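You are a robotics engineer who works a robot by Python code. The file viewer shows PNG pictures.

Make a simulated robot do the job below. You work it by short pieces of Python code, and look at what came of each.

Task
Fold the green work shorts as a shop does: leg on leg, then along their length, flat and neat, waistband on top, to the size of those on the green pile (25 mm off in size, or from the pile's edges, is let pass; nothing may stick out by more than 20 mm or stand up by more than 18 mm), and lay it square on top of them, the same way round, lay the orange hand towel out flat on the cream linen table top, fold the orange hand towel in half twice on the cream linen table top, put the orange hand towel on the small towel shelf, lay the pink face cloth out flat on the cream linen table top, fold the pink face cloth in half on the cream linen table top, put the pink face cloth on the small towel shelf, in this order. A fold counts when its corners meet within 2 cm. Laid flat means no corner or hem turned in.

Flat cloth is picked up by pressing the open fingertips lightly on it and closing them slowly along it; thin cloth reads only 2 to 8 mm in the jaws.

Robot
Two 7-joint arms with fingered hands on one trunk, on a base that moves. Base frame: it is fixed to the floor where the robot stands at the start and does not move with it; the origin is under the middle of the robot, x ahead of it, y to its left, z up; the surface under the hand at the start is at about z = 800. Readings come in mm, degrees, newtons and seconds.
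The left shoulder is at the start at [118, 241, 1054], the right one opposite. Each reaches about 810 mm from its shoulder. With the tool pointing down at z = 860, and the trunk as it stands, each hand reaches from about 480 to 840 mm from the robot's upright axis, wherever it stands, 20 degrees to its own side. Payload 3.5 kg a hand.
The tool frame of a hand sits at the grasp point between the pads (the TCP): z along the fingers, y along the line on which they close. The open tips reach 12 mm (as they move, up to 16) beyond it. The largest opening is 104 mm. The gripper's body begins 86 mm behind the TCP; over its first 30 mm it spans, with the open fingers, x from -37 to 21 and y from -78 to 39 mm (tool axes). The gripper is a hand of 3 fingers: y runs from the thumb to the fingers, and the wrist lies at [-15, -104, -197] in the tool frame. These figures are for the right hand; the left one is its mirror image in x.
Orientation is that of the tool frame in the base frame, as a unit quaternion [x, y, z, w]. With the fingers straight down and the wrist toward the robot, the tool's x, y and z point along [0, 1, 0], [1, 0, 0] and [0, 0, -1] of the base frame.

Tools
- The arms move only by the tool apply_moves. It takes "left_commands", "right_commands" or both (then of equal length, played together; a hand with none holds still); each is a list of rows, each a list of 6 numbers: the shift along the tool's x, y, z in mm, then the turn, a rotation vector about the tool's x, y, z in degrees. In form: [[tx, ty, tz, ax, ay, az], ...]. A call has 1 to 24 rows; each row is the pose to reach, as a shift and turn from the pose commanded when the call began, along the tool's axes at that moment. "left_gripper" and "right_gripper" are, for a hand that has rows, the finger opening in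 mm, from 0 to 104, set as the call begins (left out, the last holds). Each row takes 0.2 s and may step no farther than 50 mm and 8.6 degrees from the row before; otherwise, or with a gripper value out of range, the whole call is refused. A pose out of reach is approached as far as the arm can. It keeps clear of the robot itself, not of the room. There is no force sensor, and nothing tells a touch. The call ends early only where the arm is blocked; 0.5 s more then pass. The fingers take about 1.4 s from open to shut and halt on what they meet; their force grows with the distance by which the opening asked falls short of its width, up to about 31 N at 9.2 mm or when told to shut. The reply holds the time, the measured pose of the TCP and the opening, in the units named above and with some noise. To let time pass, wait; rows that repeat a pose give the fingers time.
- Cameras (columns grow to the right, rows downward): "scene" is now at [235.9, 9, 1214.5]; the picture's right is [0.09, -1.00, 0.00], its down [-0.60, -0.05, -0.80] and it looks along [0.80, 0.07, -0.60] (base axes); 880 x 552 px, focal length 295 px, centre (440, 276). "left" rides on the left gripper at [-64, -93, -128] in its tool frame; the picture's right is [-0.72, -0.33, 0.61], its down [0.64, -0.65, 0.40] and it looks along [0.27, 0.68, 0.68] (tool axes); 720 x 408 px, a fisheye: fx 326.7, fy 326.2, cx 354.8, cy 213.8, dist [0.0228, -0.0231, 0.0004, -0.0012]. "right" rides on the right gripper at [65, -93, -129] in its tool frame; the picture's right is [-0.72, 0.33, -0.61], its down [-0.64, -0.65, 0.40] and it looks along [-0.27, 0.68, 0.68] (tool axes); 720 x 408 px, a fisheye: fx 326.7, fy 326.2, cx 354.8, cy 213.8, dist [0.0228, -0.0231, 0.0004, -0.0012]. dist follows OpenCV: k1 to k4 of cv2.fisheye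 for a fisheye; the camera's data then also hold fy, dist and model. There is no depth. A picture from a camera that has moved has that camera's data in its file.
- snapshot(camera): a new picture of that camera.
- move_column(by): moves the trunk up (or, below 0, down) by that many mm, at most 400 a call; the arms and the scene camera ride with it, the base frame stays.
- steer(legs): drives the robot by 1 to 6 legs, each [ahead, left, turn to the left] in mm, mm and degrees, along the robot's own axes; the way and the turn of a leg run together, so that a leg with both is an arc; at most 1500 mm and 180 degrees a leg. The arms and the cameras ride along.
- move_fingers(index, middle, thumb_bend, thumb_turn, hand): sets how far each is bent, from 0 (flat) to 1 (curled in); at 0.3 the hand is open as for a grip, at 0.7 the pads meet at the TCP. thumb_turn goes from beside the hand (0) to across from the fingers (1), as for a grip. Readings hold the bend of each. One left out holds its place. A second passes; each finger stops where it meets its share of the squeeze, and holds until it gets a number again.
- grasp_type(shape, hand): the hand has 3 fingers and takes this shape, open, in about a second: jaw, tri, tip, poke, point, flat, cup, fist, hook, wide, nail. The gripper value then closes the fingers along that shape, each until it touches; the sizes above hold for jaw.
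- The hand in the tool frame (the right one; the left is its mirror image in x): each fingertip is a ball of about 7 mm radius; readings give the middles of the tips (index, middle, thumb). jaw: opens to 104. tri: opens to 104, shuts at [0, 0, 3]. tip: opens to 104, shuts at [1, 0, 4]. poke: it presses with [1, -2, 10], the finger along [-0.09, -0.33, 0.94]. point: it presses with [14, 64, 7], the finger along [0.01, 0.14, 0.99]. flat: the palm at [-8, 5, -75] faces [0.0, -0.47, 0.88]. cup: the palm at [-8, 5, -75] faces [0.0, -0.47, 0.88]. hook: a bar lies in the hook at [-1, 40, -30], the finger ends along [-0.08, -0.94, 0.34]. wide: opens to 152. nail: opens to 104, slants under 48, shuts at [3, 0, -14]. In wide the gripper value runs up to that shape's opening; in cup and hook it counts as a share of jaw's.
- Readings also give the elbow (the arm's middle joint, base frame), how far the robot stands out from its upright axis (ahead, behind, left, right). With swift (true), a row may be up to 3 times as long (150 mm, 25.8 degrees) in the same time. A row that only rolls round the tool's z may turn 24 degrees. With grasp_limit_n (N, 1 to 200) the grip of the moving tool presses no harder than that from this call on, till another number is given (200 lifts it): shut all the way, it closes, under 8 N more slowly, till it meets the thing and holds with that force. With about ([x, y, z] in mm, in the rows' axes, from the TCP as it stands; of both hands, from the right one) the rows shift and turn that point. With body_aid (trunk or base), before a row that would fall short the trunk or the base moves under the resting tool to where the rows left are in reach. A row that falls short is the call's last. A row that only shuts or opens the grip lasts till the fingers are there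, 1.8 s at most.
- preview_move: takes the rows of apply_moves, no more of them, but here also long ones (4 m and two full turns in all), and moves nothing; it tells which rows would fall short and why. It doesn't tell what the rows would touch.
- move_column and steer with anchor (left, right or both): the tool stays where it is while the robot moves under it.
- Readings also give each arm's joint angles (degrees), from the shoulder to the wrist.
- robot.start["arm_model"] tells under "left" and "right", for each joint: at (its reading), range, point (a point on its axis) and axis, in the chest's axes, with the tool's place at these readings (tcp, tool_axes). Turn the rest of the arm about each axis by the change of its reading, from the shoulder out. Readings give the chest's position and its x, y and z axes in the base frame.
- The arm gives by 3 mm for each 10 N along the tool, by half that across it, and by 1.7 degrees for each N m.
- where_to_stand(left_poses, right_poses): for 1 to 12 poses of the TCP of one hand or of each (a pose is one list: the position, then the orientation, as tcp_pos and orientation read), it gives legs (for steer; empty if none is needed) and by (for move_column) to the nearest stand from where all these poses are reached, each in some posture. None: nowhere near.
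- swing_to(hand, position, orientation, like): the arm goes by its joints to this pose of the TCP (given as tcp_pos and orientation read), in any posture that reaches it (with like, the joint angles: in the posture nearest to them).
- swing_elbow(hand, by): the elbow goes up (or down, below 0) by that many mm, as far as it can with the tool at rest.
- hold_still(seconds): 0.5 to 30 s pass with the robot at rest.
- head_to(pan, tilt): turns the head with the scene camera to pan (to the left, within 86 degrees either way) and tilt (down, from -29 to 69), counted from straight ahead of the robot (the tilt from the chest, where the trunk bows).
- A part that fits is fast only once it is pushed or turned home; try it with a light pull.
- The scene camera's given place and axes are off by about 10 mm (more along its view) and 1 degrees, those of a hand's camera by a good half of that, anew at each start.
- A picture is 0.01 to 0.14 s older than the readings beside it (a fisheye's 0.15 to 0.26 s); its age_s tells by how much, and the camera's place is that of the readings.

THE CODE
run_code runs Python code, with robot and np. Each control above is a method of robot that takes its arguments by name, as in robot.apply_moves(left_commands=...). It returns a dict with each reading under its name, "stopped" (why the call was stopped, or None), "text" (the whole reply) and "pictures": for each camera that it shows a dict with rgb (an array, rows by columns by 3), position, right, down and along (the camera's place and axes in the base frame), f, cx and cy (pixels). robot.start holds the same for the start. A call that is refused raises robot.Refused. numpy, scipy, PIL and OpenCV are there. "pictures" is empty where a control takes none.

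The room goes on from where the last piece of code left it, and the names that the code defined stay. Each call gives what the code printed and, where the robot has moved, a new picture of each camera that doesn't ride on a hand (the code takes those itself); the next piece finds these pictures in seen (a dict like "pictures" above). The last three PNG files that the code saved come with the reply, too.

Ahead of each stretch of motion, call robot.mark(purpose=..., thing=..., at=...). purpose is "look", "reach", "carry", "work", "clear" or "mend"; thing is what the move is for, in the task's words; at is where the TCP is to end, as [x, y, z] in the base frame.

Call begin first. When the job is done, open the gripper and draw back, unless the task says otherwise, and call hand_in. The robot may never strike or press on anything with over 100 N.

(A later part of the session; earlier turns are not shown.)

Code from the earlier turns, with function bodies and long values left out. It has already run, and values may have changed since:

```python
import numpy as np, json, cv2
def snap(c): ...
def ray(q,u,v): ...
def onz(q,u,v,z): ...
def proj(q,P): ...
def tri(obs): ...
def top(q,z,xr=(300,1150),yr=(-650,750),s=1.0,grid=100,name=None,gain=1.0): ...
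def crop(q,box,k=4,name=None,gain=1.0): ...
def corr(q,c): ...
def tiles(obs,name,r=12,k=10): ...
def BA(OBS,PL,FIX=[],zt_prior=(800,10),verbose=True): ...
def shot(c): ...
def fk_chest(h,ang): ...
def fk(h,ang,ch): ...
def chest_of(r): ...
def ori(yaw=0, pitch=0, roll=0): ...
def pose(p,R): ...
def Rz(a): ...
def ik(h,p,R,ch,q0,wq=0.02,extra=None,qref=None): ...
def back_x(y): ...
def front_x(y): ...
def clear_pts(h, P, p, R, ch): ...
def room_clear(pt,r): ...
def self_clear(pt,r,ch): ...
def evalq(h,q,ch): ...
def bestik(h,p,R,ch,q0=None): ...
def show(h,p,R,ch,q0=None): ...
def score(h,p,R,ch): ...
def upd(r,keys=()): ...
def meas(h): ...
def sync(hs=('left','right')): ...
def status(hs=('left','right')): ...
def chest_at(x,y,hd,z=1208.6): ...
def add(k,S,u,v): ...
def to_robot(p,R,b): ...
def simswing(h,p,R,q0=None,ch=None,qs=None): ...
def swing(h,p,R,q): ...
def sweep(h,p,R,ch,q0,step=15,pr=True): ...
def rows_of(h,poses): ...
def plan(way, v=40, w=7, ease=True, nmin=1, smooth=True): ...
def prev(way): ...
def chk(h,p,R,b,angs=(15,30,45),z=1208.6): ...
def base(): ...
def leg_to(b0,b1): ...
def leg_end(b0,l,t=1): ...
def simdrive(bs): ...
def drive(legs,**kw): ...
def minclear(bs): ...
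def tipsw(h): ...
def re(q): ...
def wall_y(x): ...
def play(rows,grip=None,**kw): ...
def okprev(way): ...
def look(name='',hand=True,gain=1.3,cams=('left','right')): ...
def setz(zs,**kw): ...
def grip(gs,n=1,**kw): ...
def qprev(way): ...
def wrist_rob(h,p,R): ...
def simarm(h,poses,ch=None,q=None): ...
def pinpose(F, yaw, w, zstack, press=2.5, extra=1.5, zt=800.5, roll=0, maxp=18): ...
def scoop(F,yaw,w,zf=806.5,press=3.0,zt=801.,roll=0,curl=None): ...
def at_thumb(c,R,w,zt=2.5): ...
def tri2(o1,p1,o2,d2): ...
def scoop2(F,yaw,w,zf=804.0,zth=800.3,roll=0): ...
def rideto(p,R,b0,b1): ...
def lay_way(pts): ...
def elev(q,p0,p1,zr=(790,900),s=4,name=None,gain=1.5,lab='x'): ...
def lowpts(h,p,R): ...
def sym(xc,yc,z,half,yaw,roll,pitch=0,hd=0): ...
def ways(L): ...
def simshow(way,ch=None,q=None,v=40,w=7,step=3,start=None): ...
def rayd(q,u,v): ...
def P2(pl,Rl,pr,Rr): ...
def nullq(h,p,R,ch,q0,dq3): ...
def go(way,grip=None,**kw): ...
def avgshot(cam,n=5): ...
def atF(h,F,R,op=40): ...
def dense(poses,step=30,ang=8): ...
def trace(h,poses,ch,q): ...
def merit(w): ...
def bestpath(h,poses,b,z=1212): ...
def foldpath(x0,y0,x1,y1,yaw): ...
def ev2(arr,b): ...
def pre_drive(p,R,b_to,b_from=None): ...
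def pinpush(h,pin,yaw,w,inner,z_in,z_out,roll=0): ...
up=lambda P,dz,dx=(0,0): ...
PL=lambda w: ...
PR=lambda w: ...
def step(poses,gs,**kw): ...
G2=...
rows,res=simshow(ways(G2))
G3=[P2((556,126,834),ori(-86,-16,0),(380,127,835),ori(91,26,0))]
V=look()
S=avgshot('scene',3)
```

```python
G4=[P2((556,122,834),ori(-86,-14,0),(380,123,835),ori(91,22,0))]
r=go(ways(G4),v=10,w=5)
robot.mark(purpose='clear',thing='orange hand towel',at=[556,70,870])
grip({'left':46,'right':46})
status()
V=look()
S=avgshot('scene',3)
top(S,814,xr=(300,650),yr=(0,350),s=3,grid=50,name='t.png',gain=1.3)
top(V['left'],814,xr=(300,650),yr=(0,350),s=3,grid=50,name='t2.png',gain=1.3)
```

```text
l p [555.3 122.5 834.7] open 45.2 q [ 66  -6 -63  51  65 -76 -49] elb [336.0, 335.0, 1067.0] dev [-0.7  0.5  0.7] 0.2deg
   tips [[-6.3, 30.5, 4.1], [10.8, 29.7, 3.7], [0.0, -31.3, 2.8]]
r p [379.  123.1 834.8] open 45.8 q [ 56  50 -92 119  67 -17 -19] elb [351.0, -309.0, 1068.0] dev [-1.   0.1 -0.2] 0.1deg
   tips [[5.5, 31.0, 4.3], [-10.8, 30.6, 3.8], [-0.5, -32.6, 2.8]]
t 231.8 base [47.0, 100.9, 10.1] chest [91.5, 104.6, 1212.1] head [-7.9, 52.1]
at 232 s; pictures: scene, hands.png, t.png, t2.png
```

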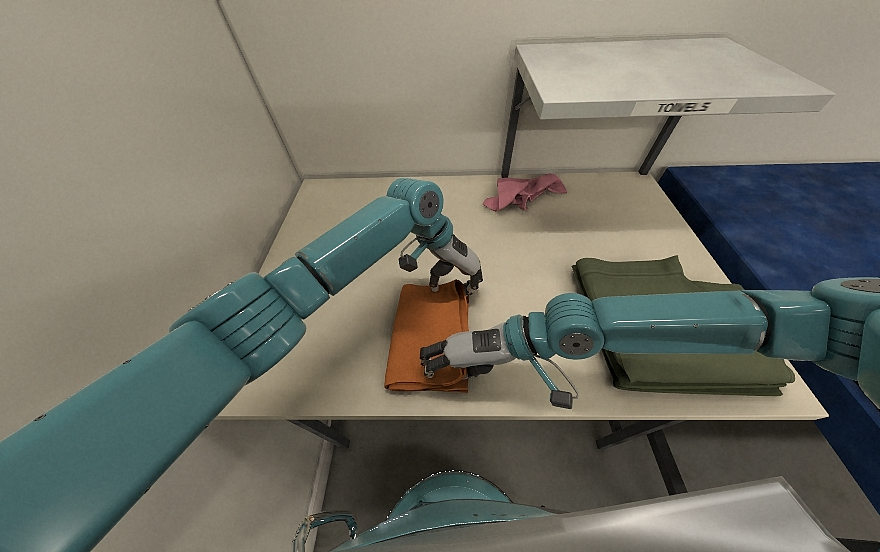

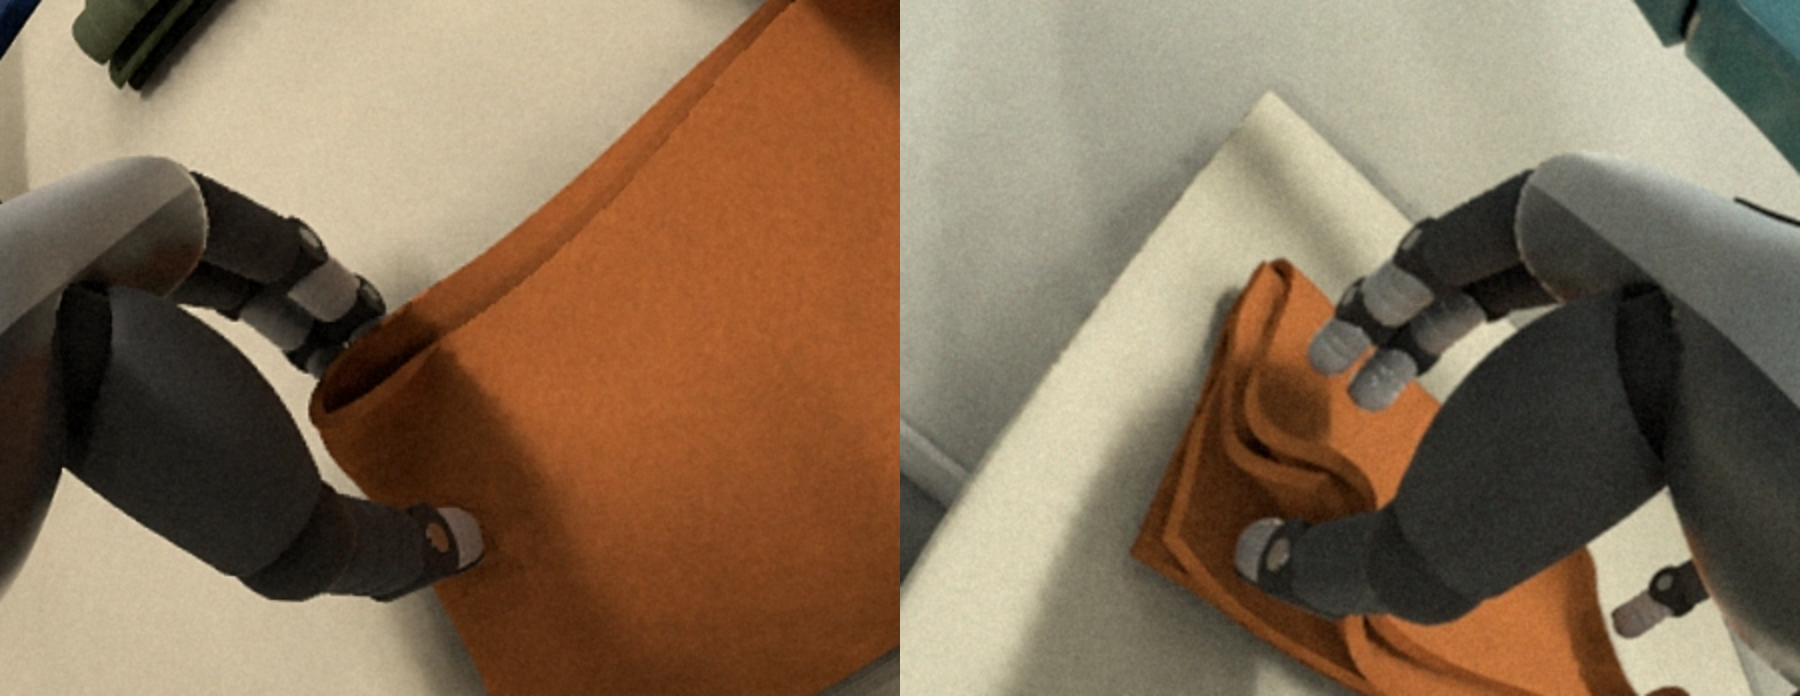

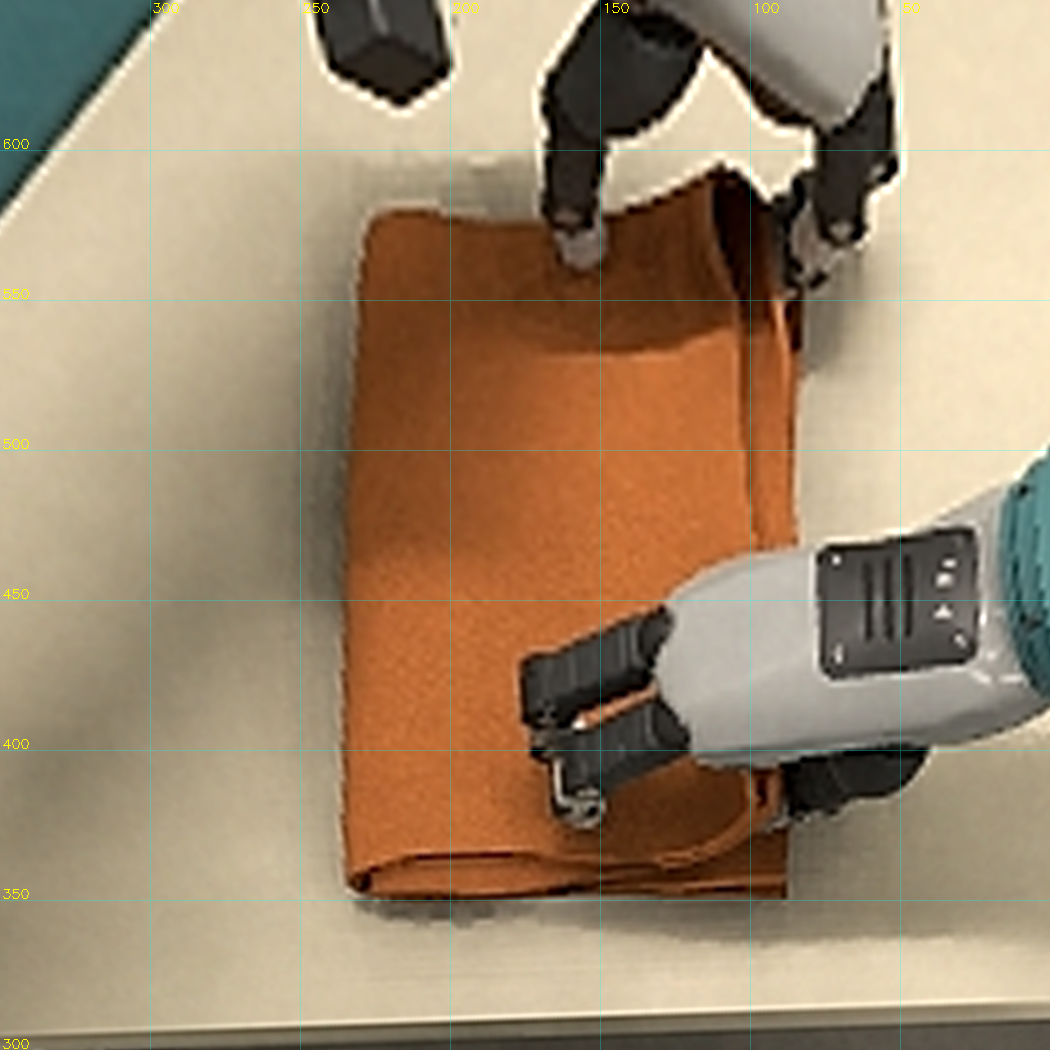

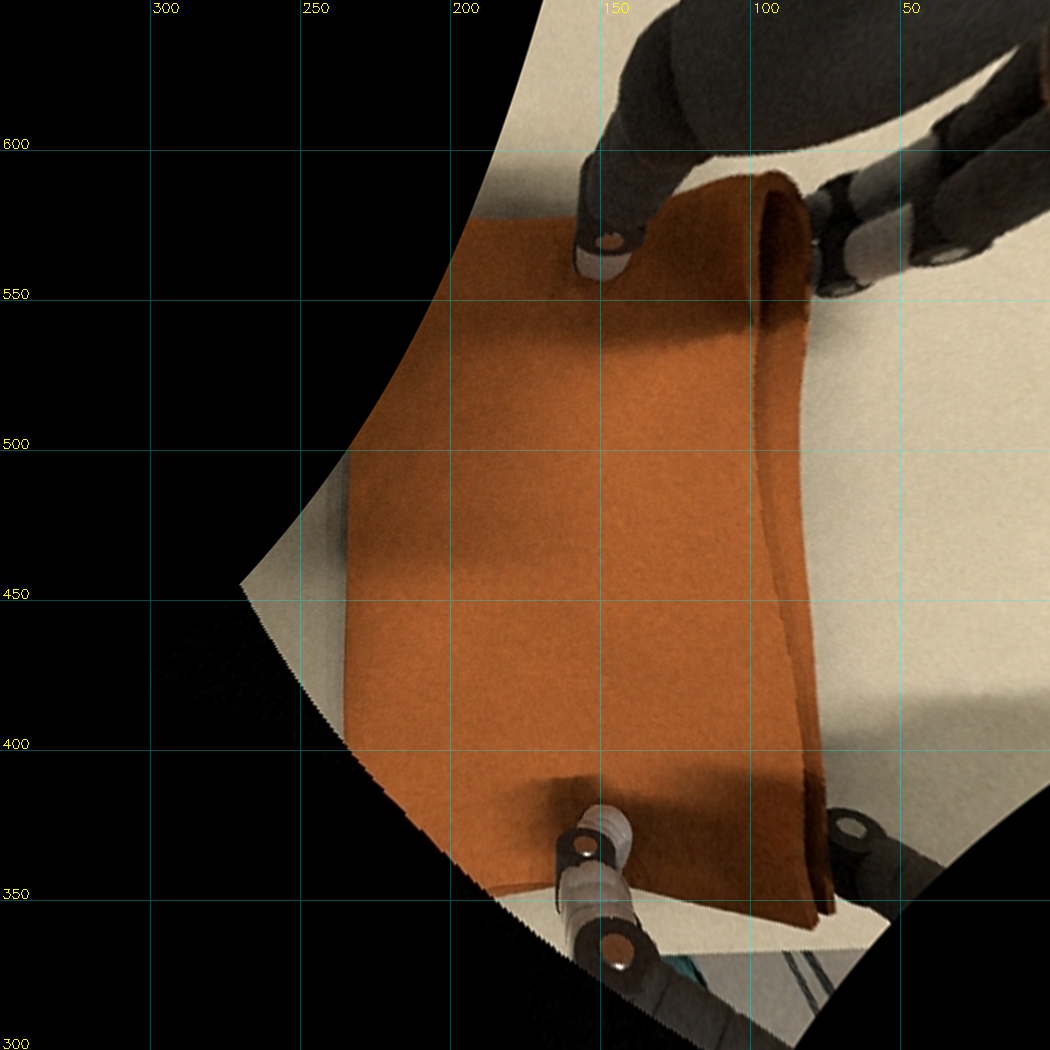

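```python
way={'left':[((556,96,838),ori(-86,-12,0)),((552,86,868),ori(-86,-8,0)),((520,140,905),ori(-87,0,0)),((468,222,900),ori(-88,8,0))],
     'right':[((380,94,838),ori(91,20,0)),((382,70,862),ori(88,18,0)),((395,10,905),ori(72,16,0)),((420,-70,945),ori(50,15,0))]}
rows,res=simshow(way)
for h in res: print(h,{k:round(v) for k,v in res[h][0].items()},res[h][1].round(),res[h][2].round())
robot.mark(purpose='clear',thing='orange hand towel',at=[468,222,900])
r=go(way,grip={'left':54},v=26,w=7)
status()
V=look()
S=avgshot('scene',4)
top(S,810,xr=(320,620),yr=(20,320),s=3.5,grid=20,name='t.png',gain=1.3)
top(V['left'],812,xr=(320,620),yr=(20,320),s=3.5,grid=20,name='t2.png',gain=1.3)
```

```text
left {'wall': 36, 'back': 396, 'table': 87, 'shelf': 202, 'self': 89, 'lim': 14} [ 49.  27. -46.  97.  83. -78. -50.] [ 247.  496. 1016.]
right {'wall': 493, 'back': 569, 'table': 73, 'shelf': 287, 'self': 171, 'lim': 1} [ 37.  95. -61. 143.  37. -19.  37.] [ 217. -425. 1217.]
PREVIEW: right hand would fall short: row 4 (row 4: joint 4 at its end (1 is at the shoulder); short by 51.0 mm and 12.0 degrees; the last pose is in reach wit
Traceback (most recent call last):
  File "code154", line 6, in <module>
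    r=go(way,grip={'left':54},v=26,w=7)
  File "code130", line 5, in go
    print('PREVIEW:',txt); raise RuntimeError('would fall short')
                           ^^^^^^^^^^^^^^^^^^^^^^^^^^^^^^^^^^^^^^
RuntimeError: would fall short
at 232 s; pictures: scene
```

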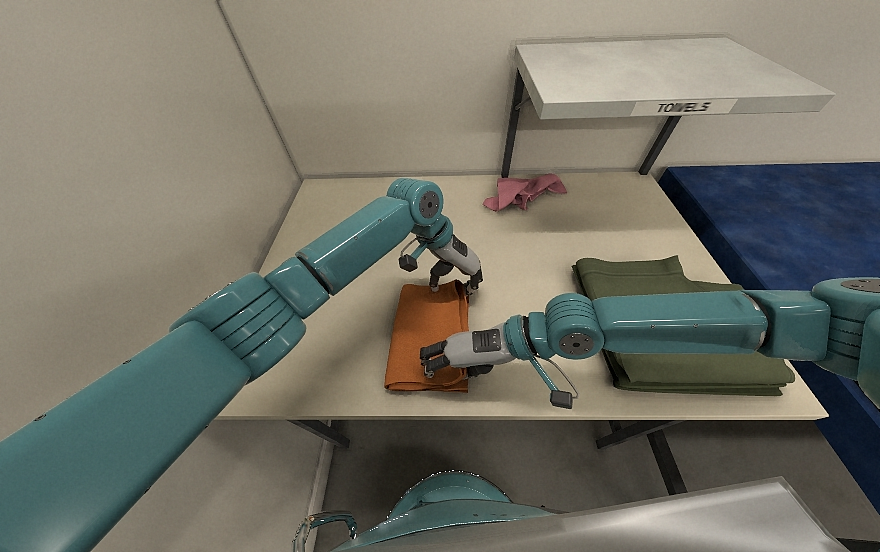

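```python
way={'left':[((556,96,838),ori(-86,-12,0)),((552,86,868),ori(-86,-8,0)),((520,140,900),ori(-87,0,0)),((468,212,890),ori(-88,6,0))],
     'right':[((380,94,838),ori(91,20,0)),((388,70,860),ori(88,14,0)),((440,0,900),ori(74,6,0)),((520,-70,930),ori(60,4,0))]}
rows,res=simshow(way)
for h in res: print(h,{k:round(v) for k,v in res[h][0].items()},res[h][1].round(),res[h][2].round())
print(qprev(way))
```

```text
left {'wall': 44, 'back': 396, 'table': 87, 'shelf': 202, 'self': 88, 'lim': 14} [ 49.  25. -48.  96.  80. -78. -49.] [ 251.  488. 1015.]
right {'wall': 493, 'back': 465, 'table': 73, 'shelf': 188, 'self': 178, 'lim': 13} [ 72.  75. -81. 121.  81. -40.  -6.] [ 298. -392. 1170.]
(True, 'every row is in reach')
at 232 s; pictures: scene
```

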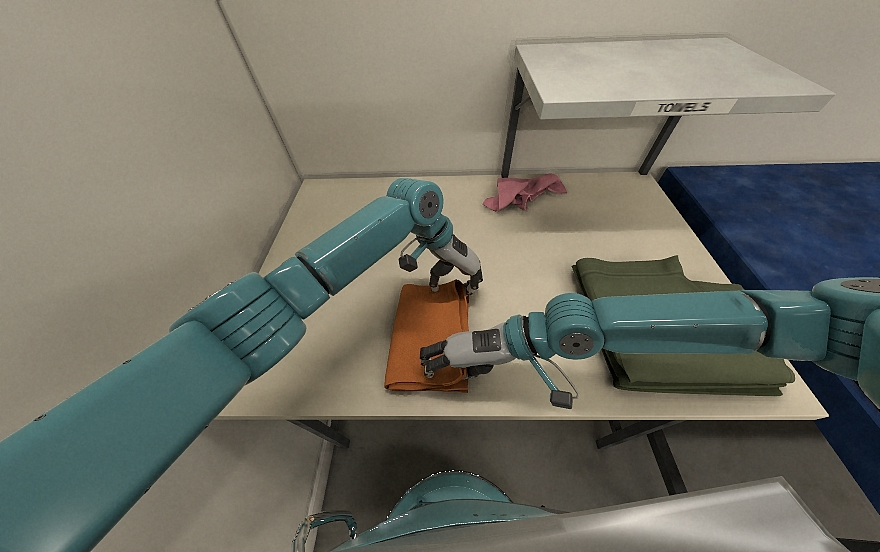

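```python
robot.mark(purpose='clear',thing='orange hand towel',at=[468,212,890])
r=go(way,grip={'left':54},v=26,w=7)
status()
V=look()
S=avgshot('scene',4)
top(S,810,xr=(320,620),yr=(20,320),s=3.5,grid=20,name='t.png',gain=1.3)
top(V['left'],812,xr=(320,620),yr=(20,320),s=3.5,grid=20,name='t2.png',gain=1.3)
```

```text
l p [467.2 212.5 890.2] open 52.8 q [ 61  32 -66  96  91 -65 -47] elb [267.0, 520.0, 1061.0] dev [-0.8  0.5  0.2] 0.4deg
   tips [[-5.9, 33.9, 3.7], [10.3, 33.9, 4.2], [-0.6, -34.9, 2.7]]
r p [519.3 -70.7 930.3] open 46.0 q [ 71  75 -79 121  81 -40  -6] elb [297.0, -392.0, 1168.0] dev [-0.7 -0.7  0.3] 0.1deg
   tips [[5.5, 31.0, 4.3], [-10.8, 30.6, 3.8], [-0.5, -32.6, 2.8]]
t 234.7 base [47.0, 100.9, 10.1] chest [91.9, 104.6, 1211.4] head [-7.9, 52.1]
at 235 s; pictures: scene, hands.png, t.png, t2.png
```

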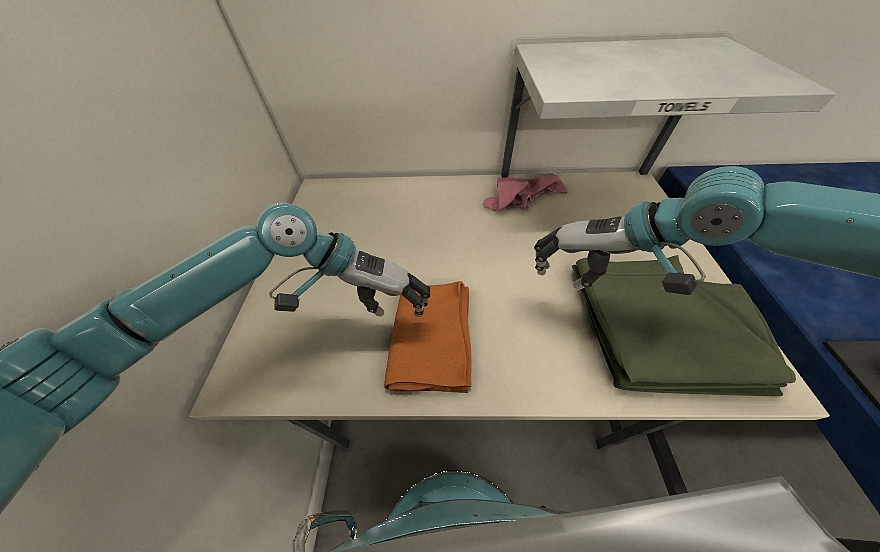

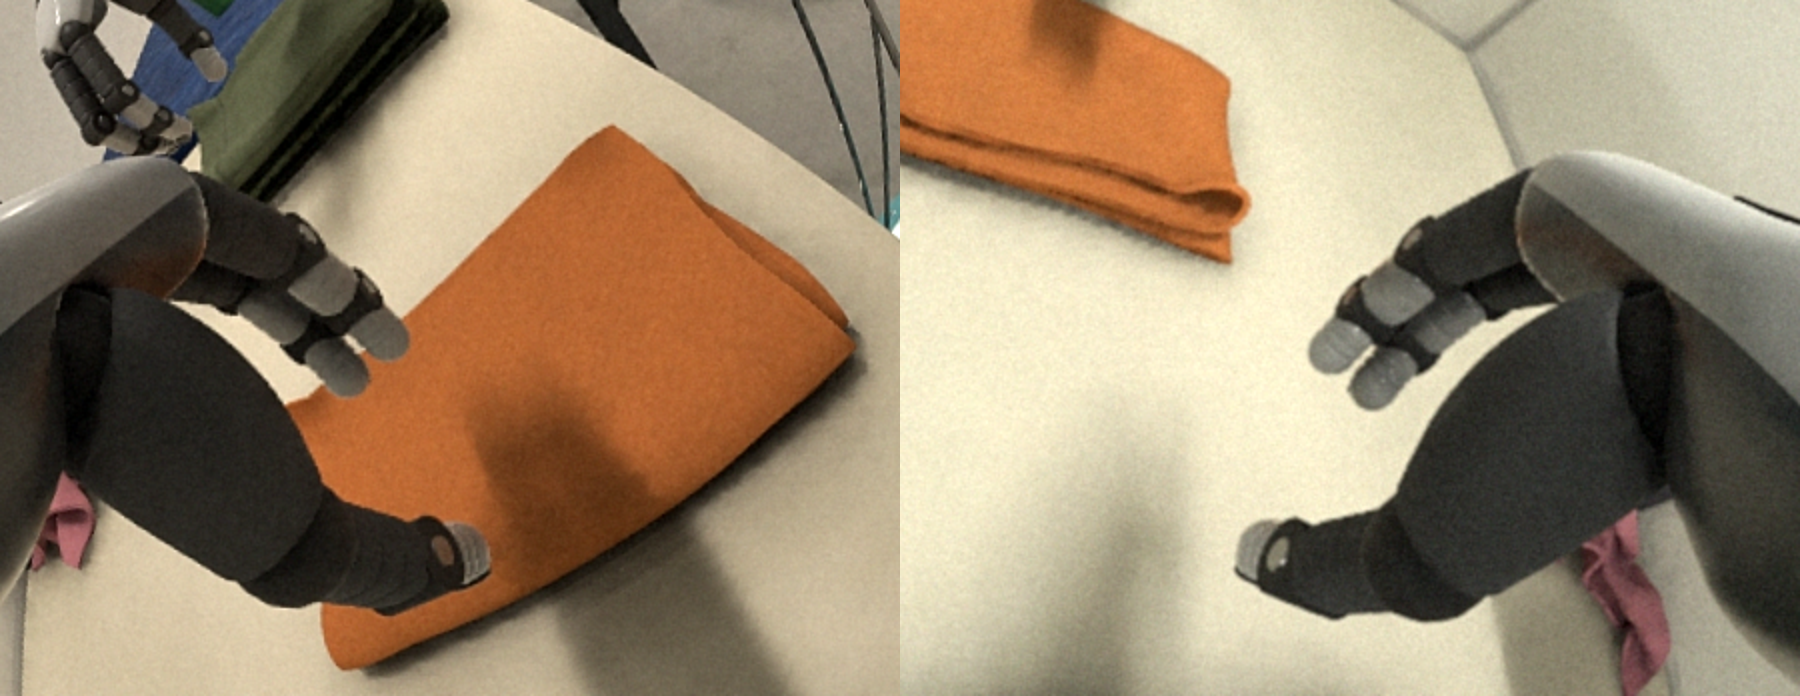

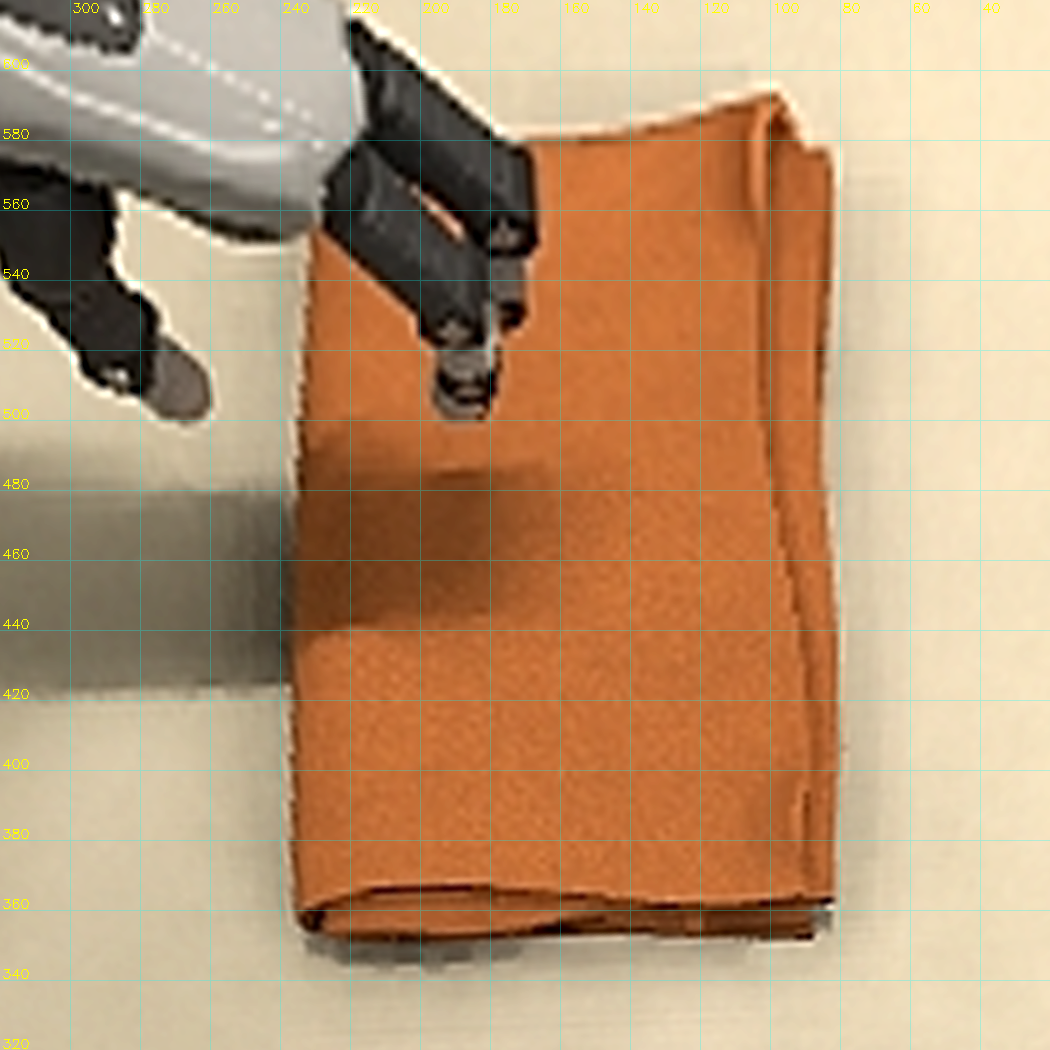

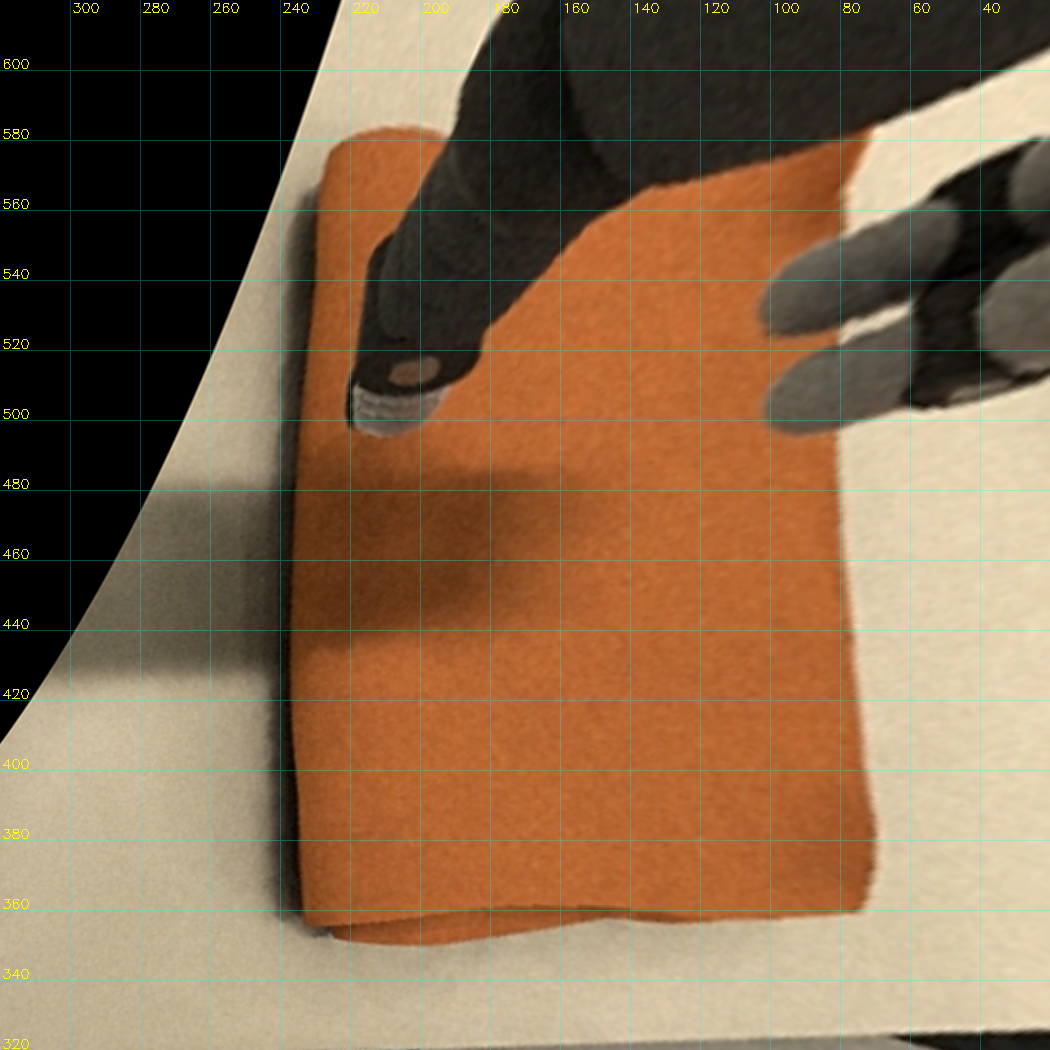

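```python
Rr=avgshot('right',4); L=avgshot('left',4)
crop(Rr,(0,20,300,220),k=5,name='c1.png',gain=1.2)
crop(S,(430,365,490,400),k=20,name='c2.png',gain=1.5)
crop(L,(400,70,580,230),k=6,name='c3.png',gain=1.3)
print(Rr['position'],L['position'],S['position'])
```

```text
[ 411.32744286 -123.21111592 1048.14362015] [ 396.48296282  317.07080312 1003.65280089] [ 198.88607615  113.31692842 1340.35309957]
at 235 s; pictures: c1.png, c2.png, c3.png
```

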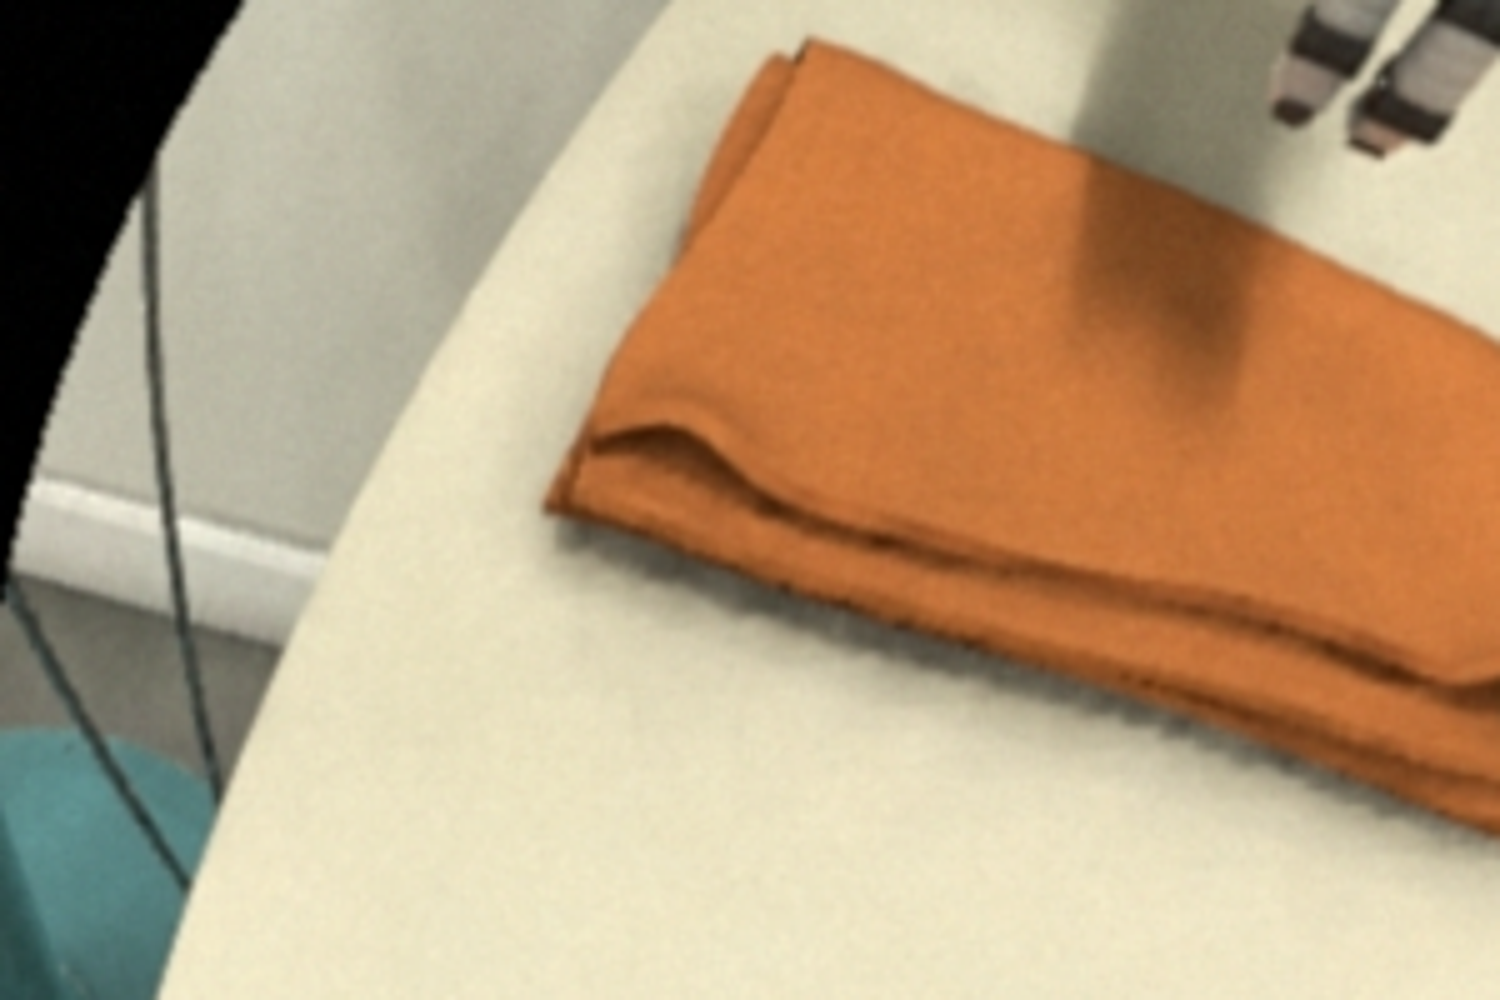

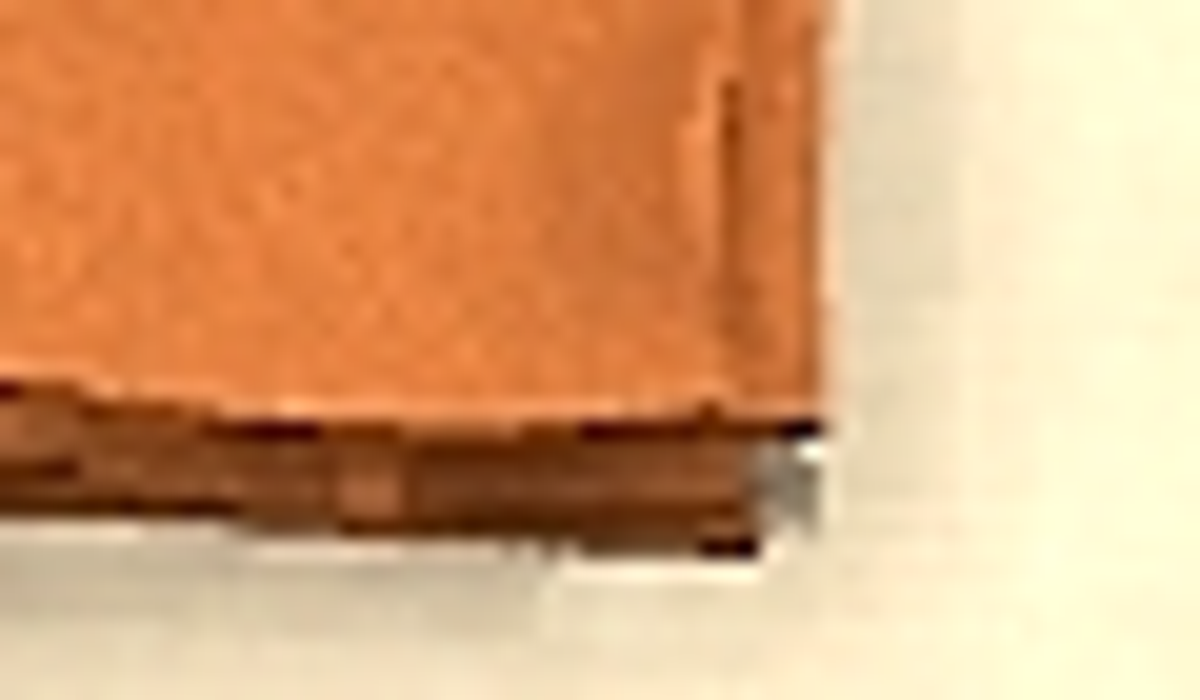

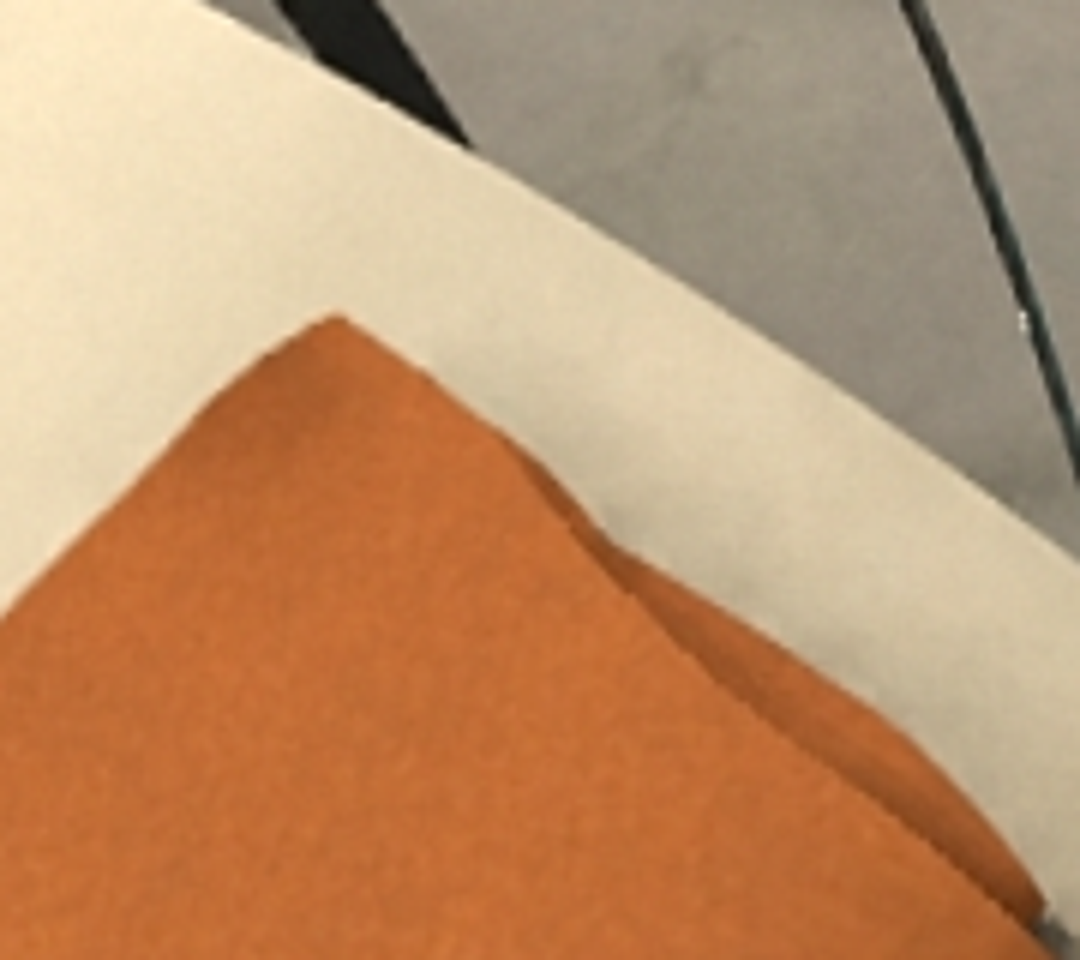

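```python
top_c=tri([(Rr,594/5,20+438/5),(L,400+338/6,70+316/6),(S,430+715/20,365+410/20)]); print('top',top_c)
c3=tri([(Rr,572/5,20+503/5),(S,430+825/20,365+425/20)]); print('third',c3)
c1=tri([(Rr,546/5,20+510/5),(S,430+758/20,365+550/20)]); print('bottom',c1)
print(np.linalg.norm(top_c[0]-c1[0]), np.linalg.norm((top_c[0]-c1[0])[:2]))
```

```text
top (array([361.53849867,  89.8386518 , 821.23545592]), [np.float64(1.4726166858967897), np.float64(1.3846506481117122), np.float64(1.9354188242956898)])
third (array([362.32441216,  81.25065519, 811.72252116]), [np.float64(0.470124814240261), np.float64(0.47012481424030966)])
bottom (array([355.29441635,  87.01962331, 800.57646607]), [np.float64(1.0766291930611254), np.float64(1.0766291930610945)])
21.765324424599893 6.850947794353056
at 235 s; pictures: none, as the robot has not moved
```

```python
Rp=ori(84,-8,0)
Pp=atF('right',(374,97,820.5),Rp,46)
way={'right':[(Pp[0]+[40,-50,75],ori(76,-3,0)),(Pp[0]+[0,0,26],Rp),Pp]}
rows,res=simshow(way)
for h in res: print(h,{k:round(v) for k,v in res[h][0].items()},res[h][1].round(),res[h][2].round())
robot.mark(purpose='work',thing='orange hand towel: pat the corners flat',at=list(Pp[0]))
r=go(way,v=28,w=7)
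status(); print(tipsw('right').round(1))
way={'right':[(Pp[0]+[0,-2,24],Rp),(Pp[0]+[90,-45,60],ori(78,-6,0))]}
r=go(way,v=26,w=7)
V=look()
Rr=avgshot('right',3); L=avgshot('left',3); S=avgshot('scene',3)
crop(Rr,(0,100,360,408),k=4,name='c1.png',gain=1.2)
crop(L,(400,70,580,230),k=6,name='c3.png',gain=1.3)
```

```text
right {'wall': 489, 'back': 478, 'table': 80, 'shelf': 201, 'self': 128, 'lim': 8} [ 63.  45. -91. 128.  49. -57.  13.] [ 376. -287. 1077.]
l p [467.  212.2 890.4] open 52.8 q [ 61  32 -66  96  91 -64 -48] elb [266.0, 520.0, 1060.0] dev [-1.   0.2  0.4] 0.3deg
   tips [[-5.9, 33.9, 3.7], [10.3, 33.9, 4.2], [-0.6, -34.9, 2.7]]
r p [367.8  68.1 829.3] open 46.0 q [ 64  45 -93 129  49 -56  14] elb [379.0, -286.0, 1082.0] dev [-0.6  0.2  0.8] 0.2deg
   tips [[6.0, 30.1, 4.0], [-10.8, 30.6, 3.8], [-0.5, -32.6, 2.8]]
t 237.3 base [47.0, 100.9, 10.1] chest [91.5, 104.5, 1211.7] head [-7.9, 52.1]
[[364.9  97.8 821.2]
 [381.7  96.6 821.4]
 [364.8  35.6 831. ]]
at 239 s; pictures: scene, hands.png, c1.png, c3.png
```

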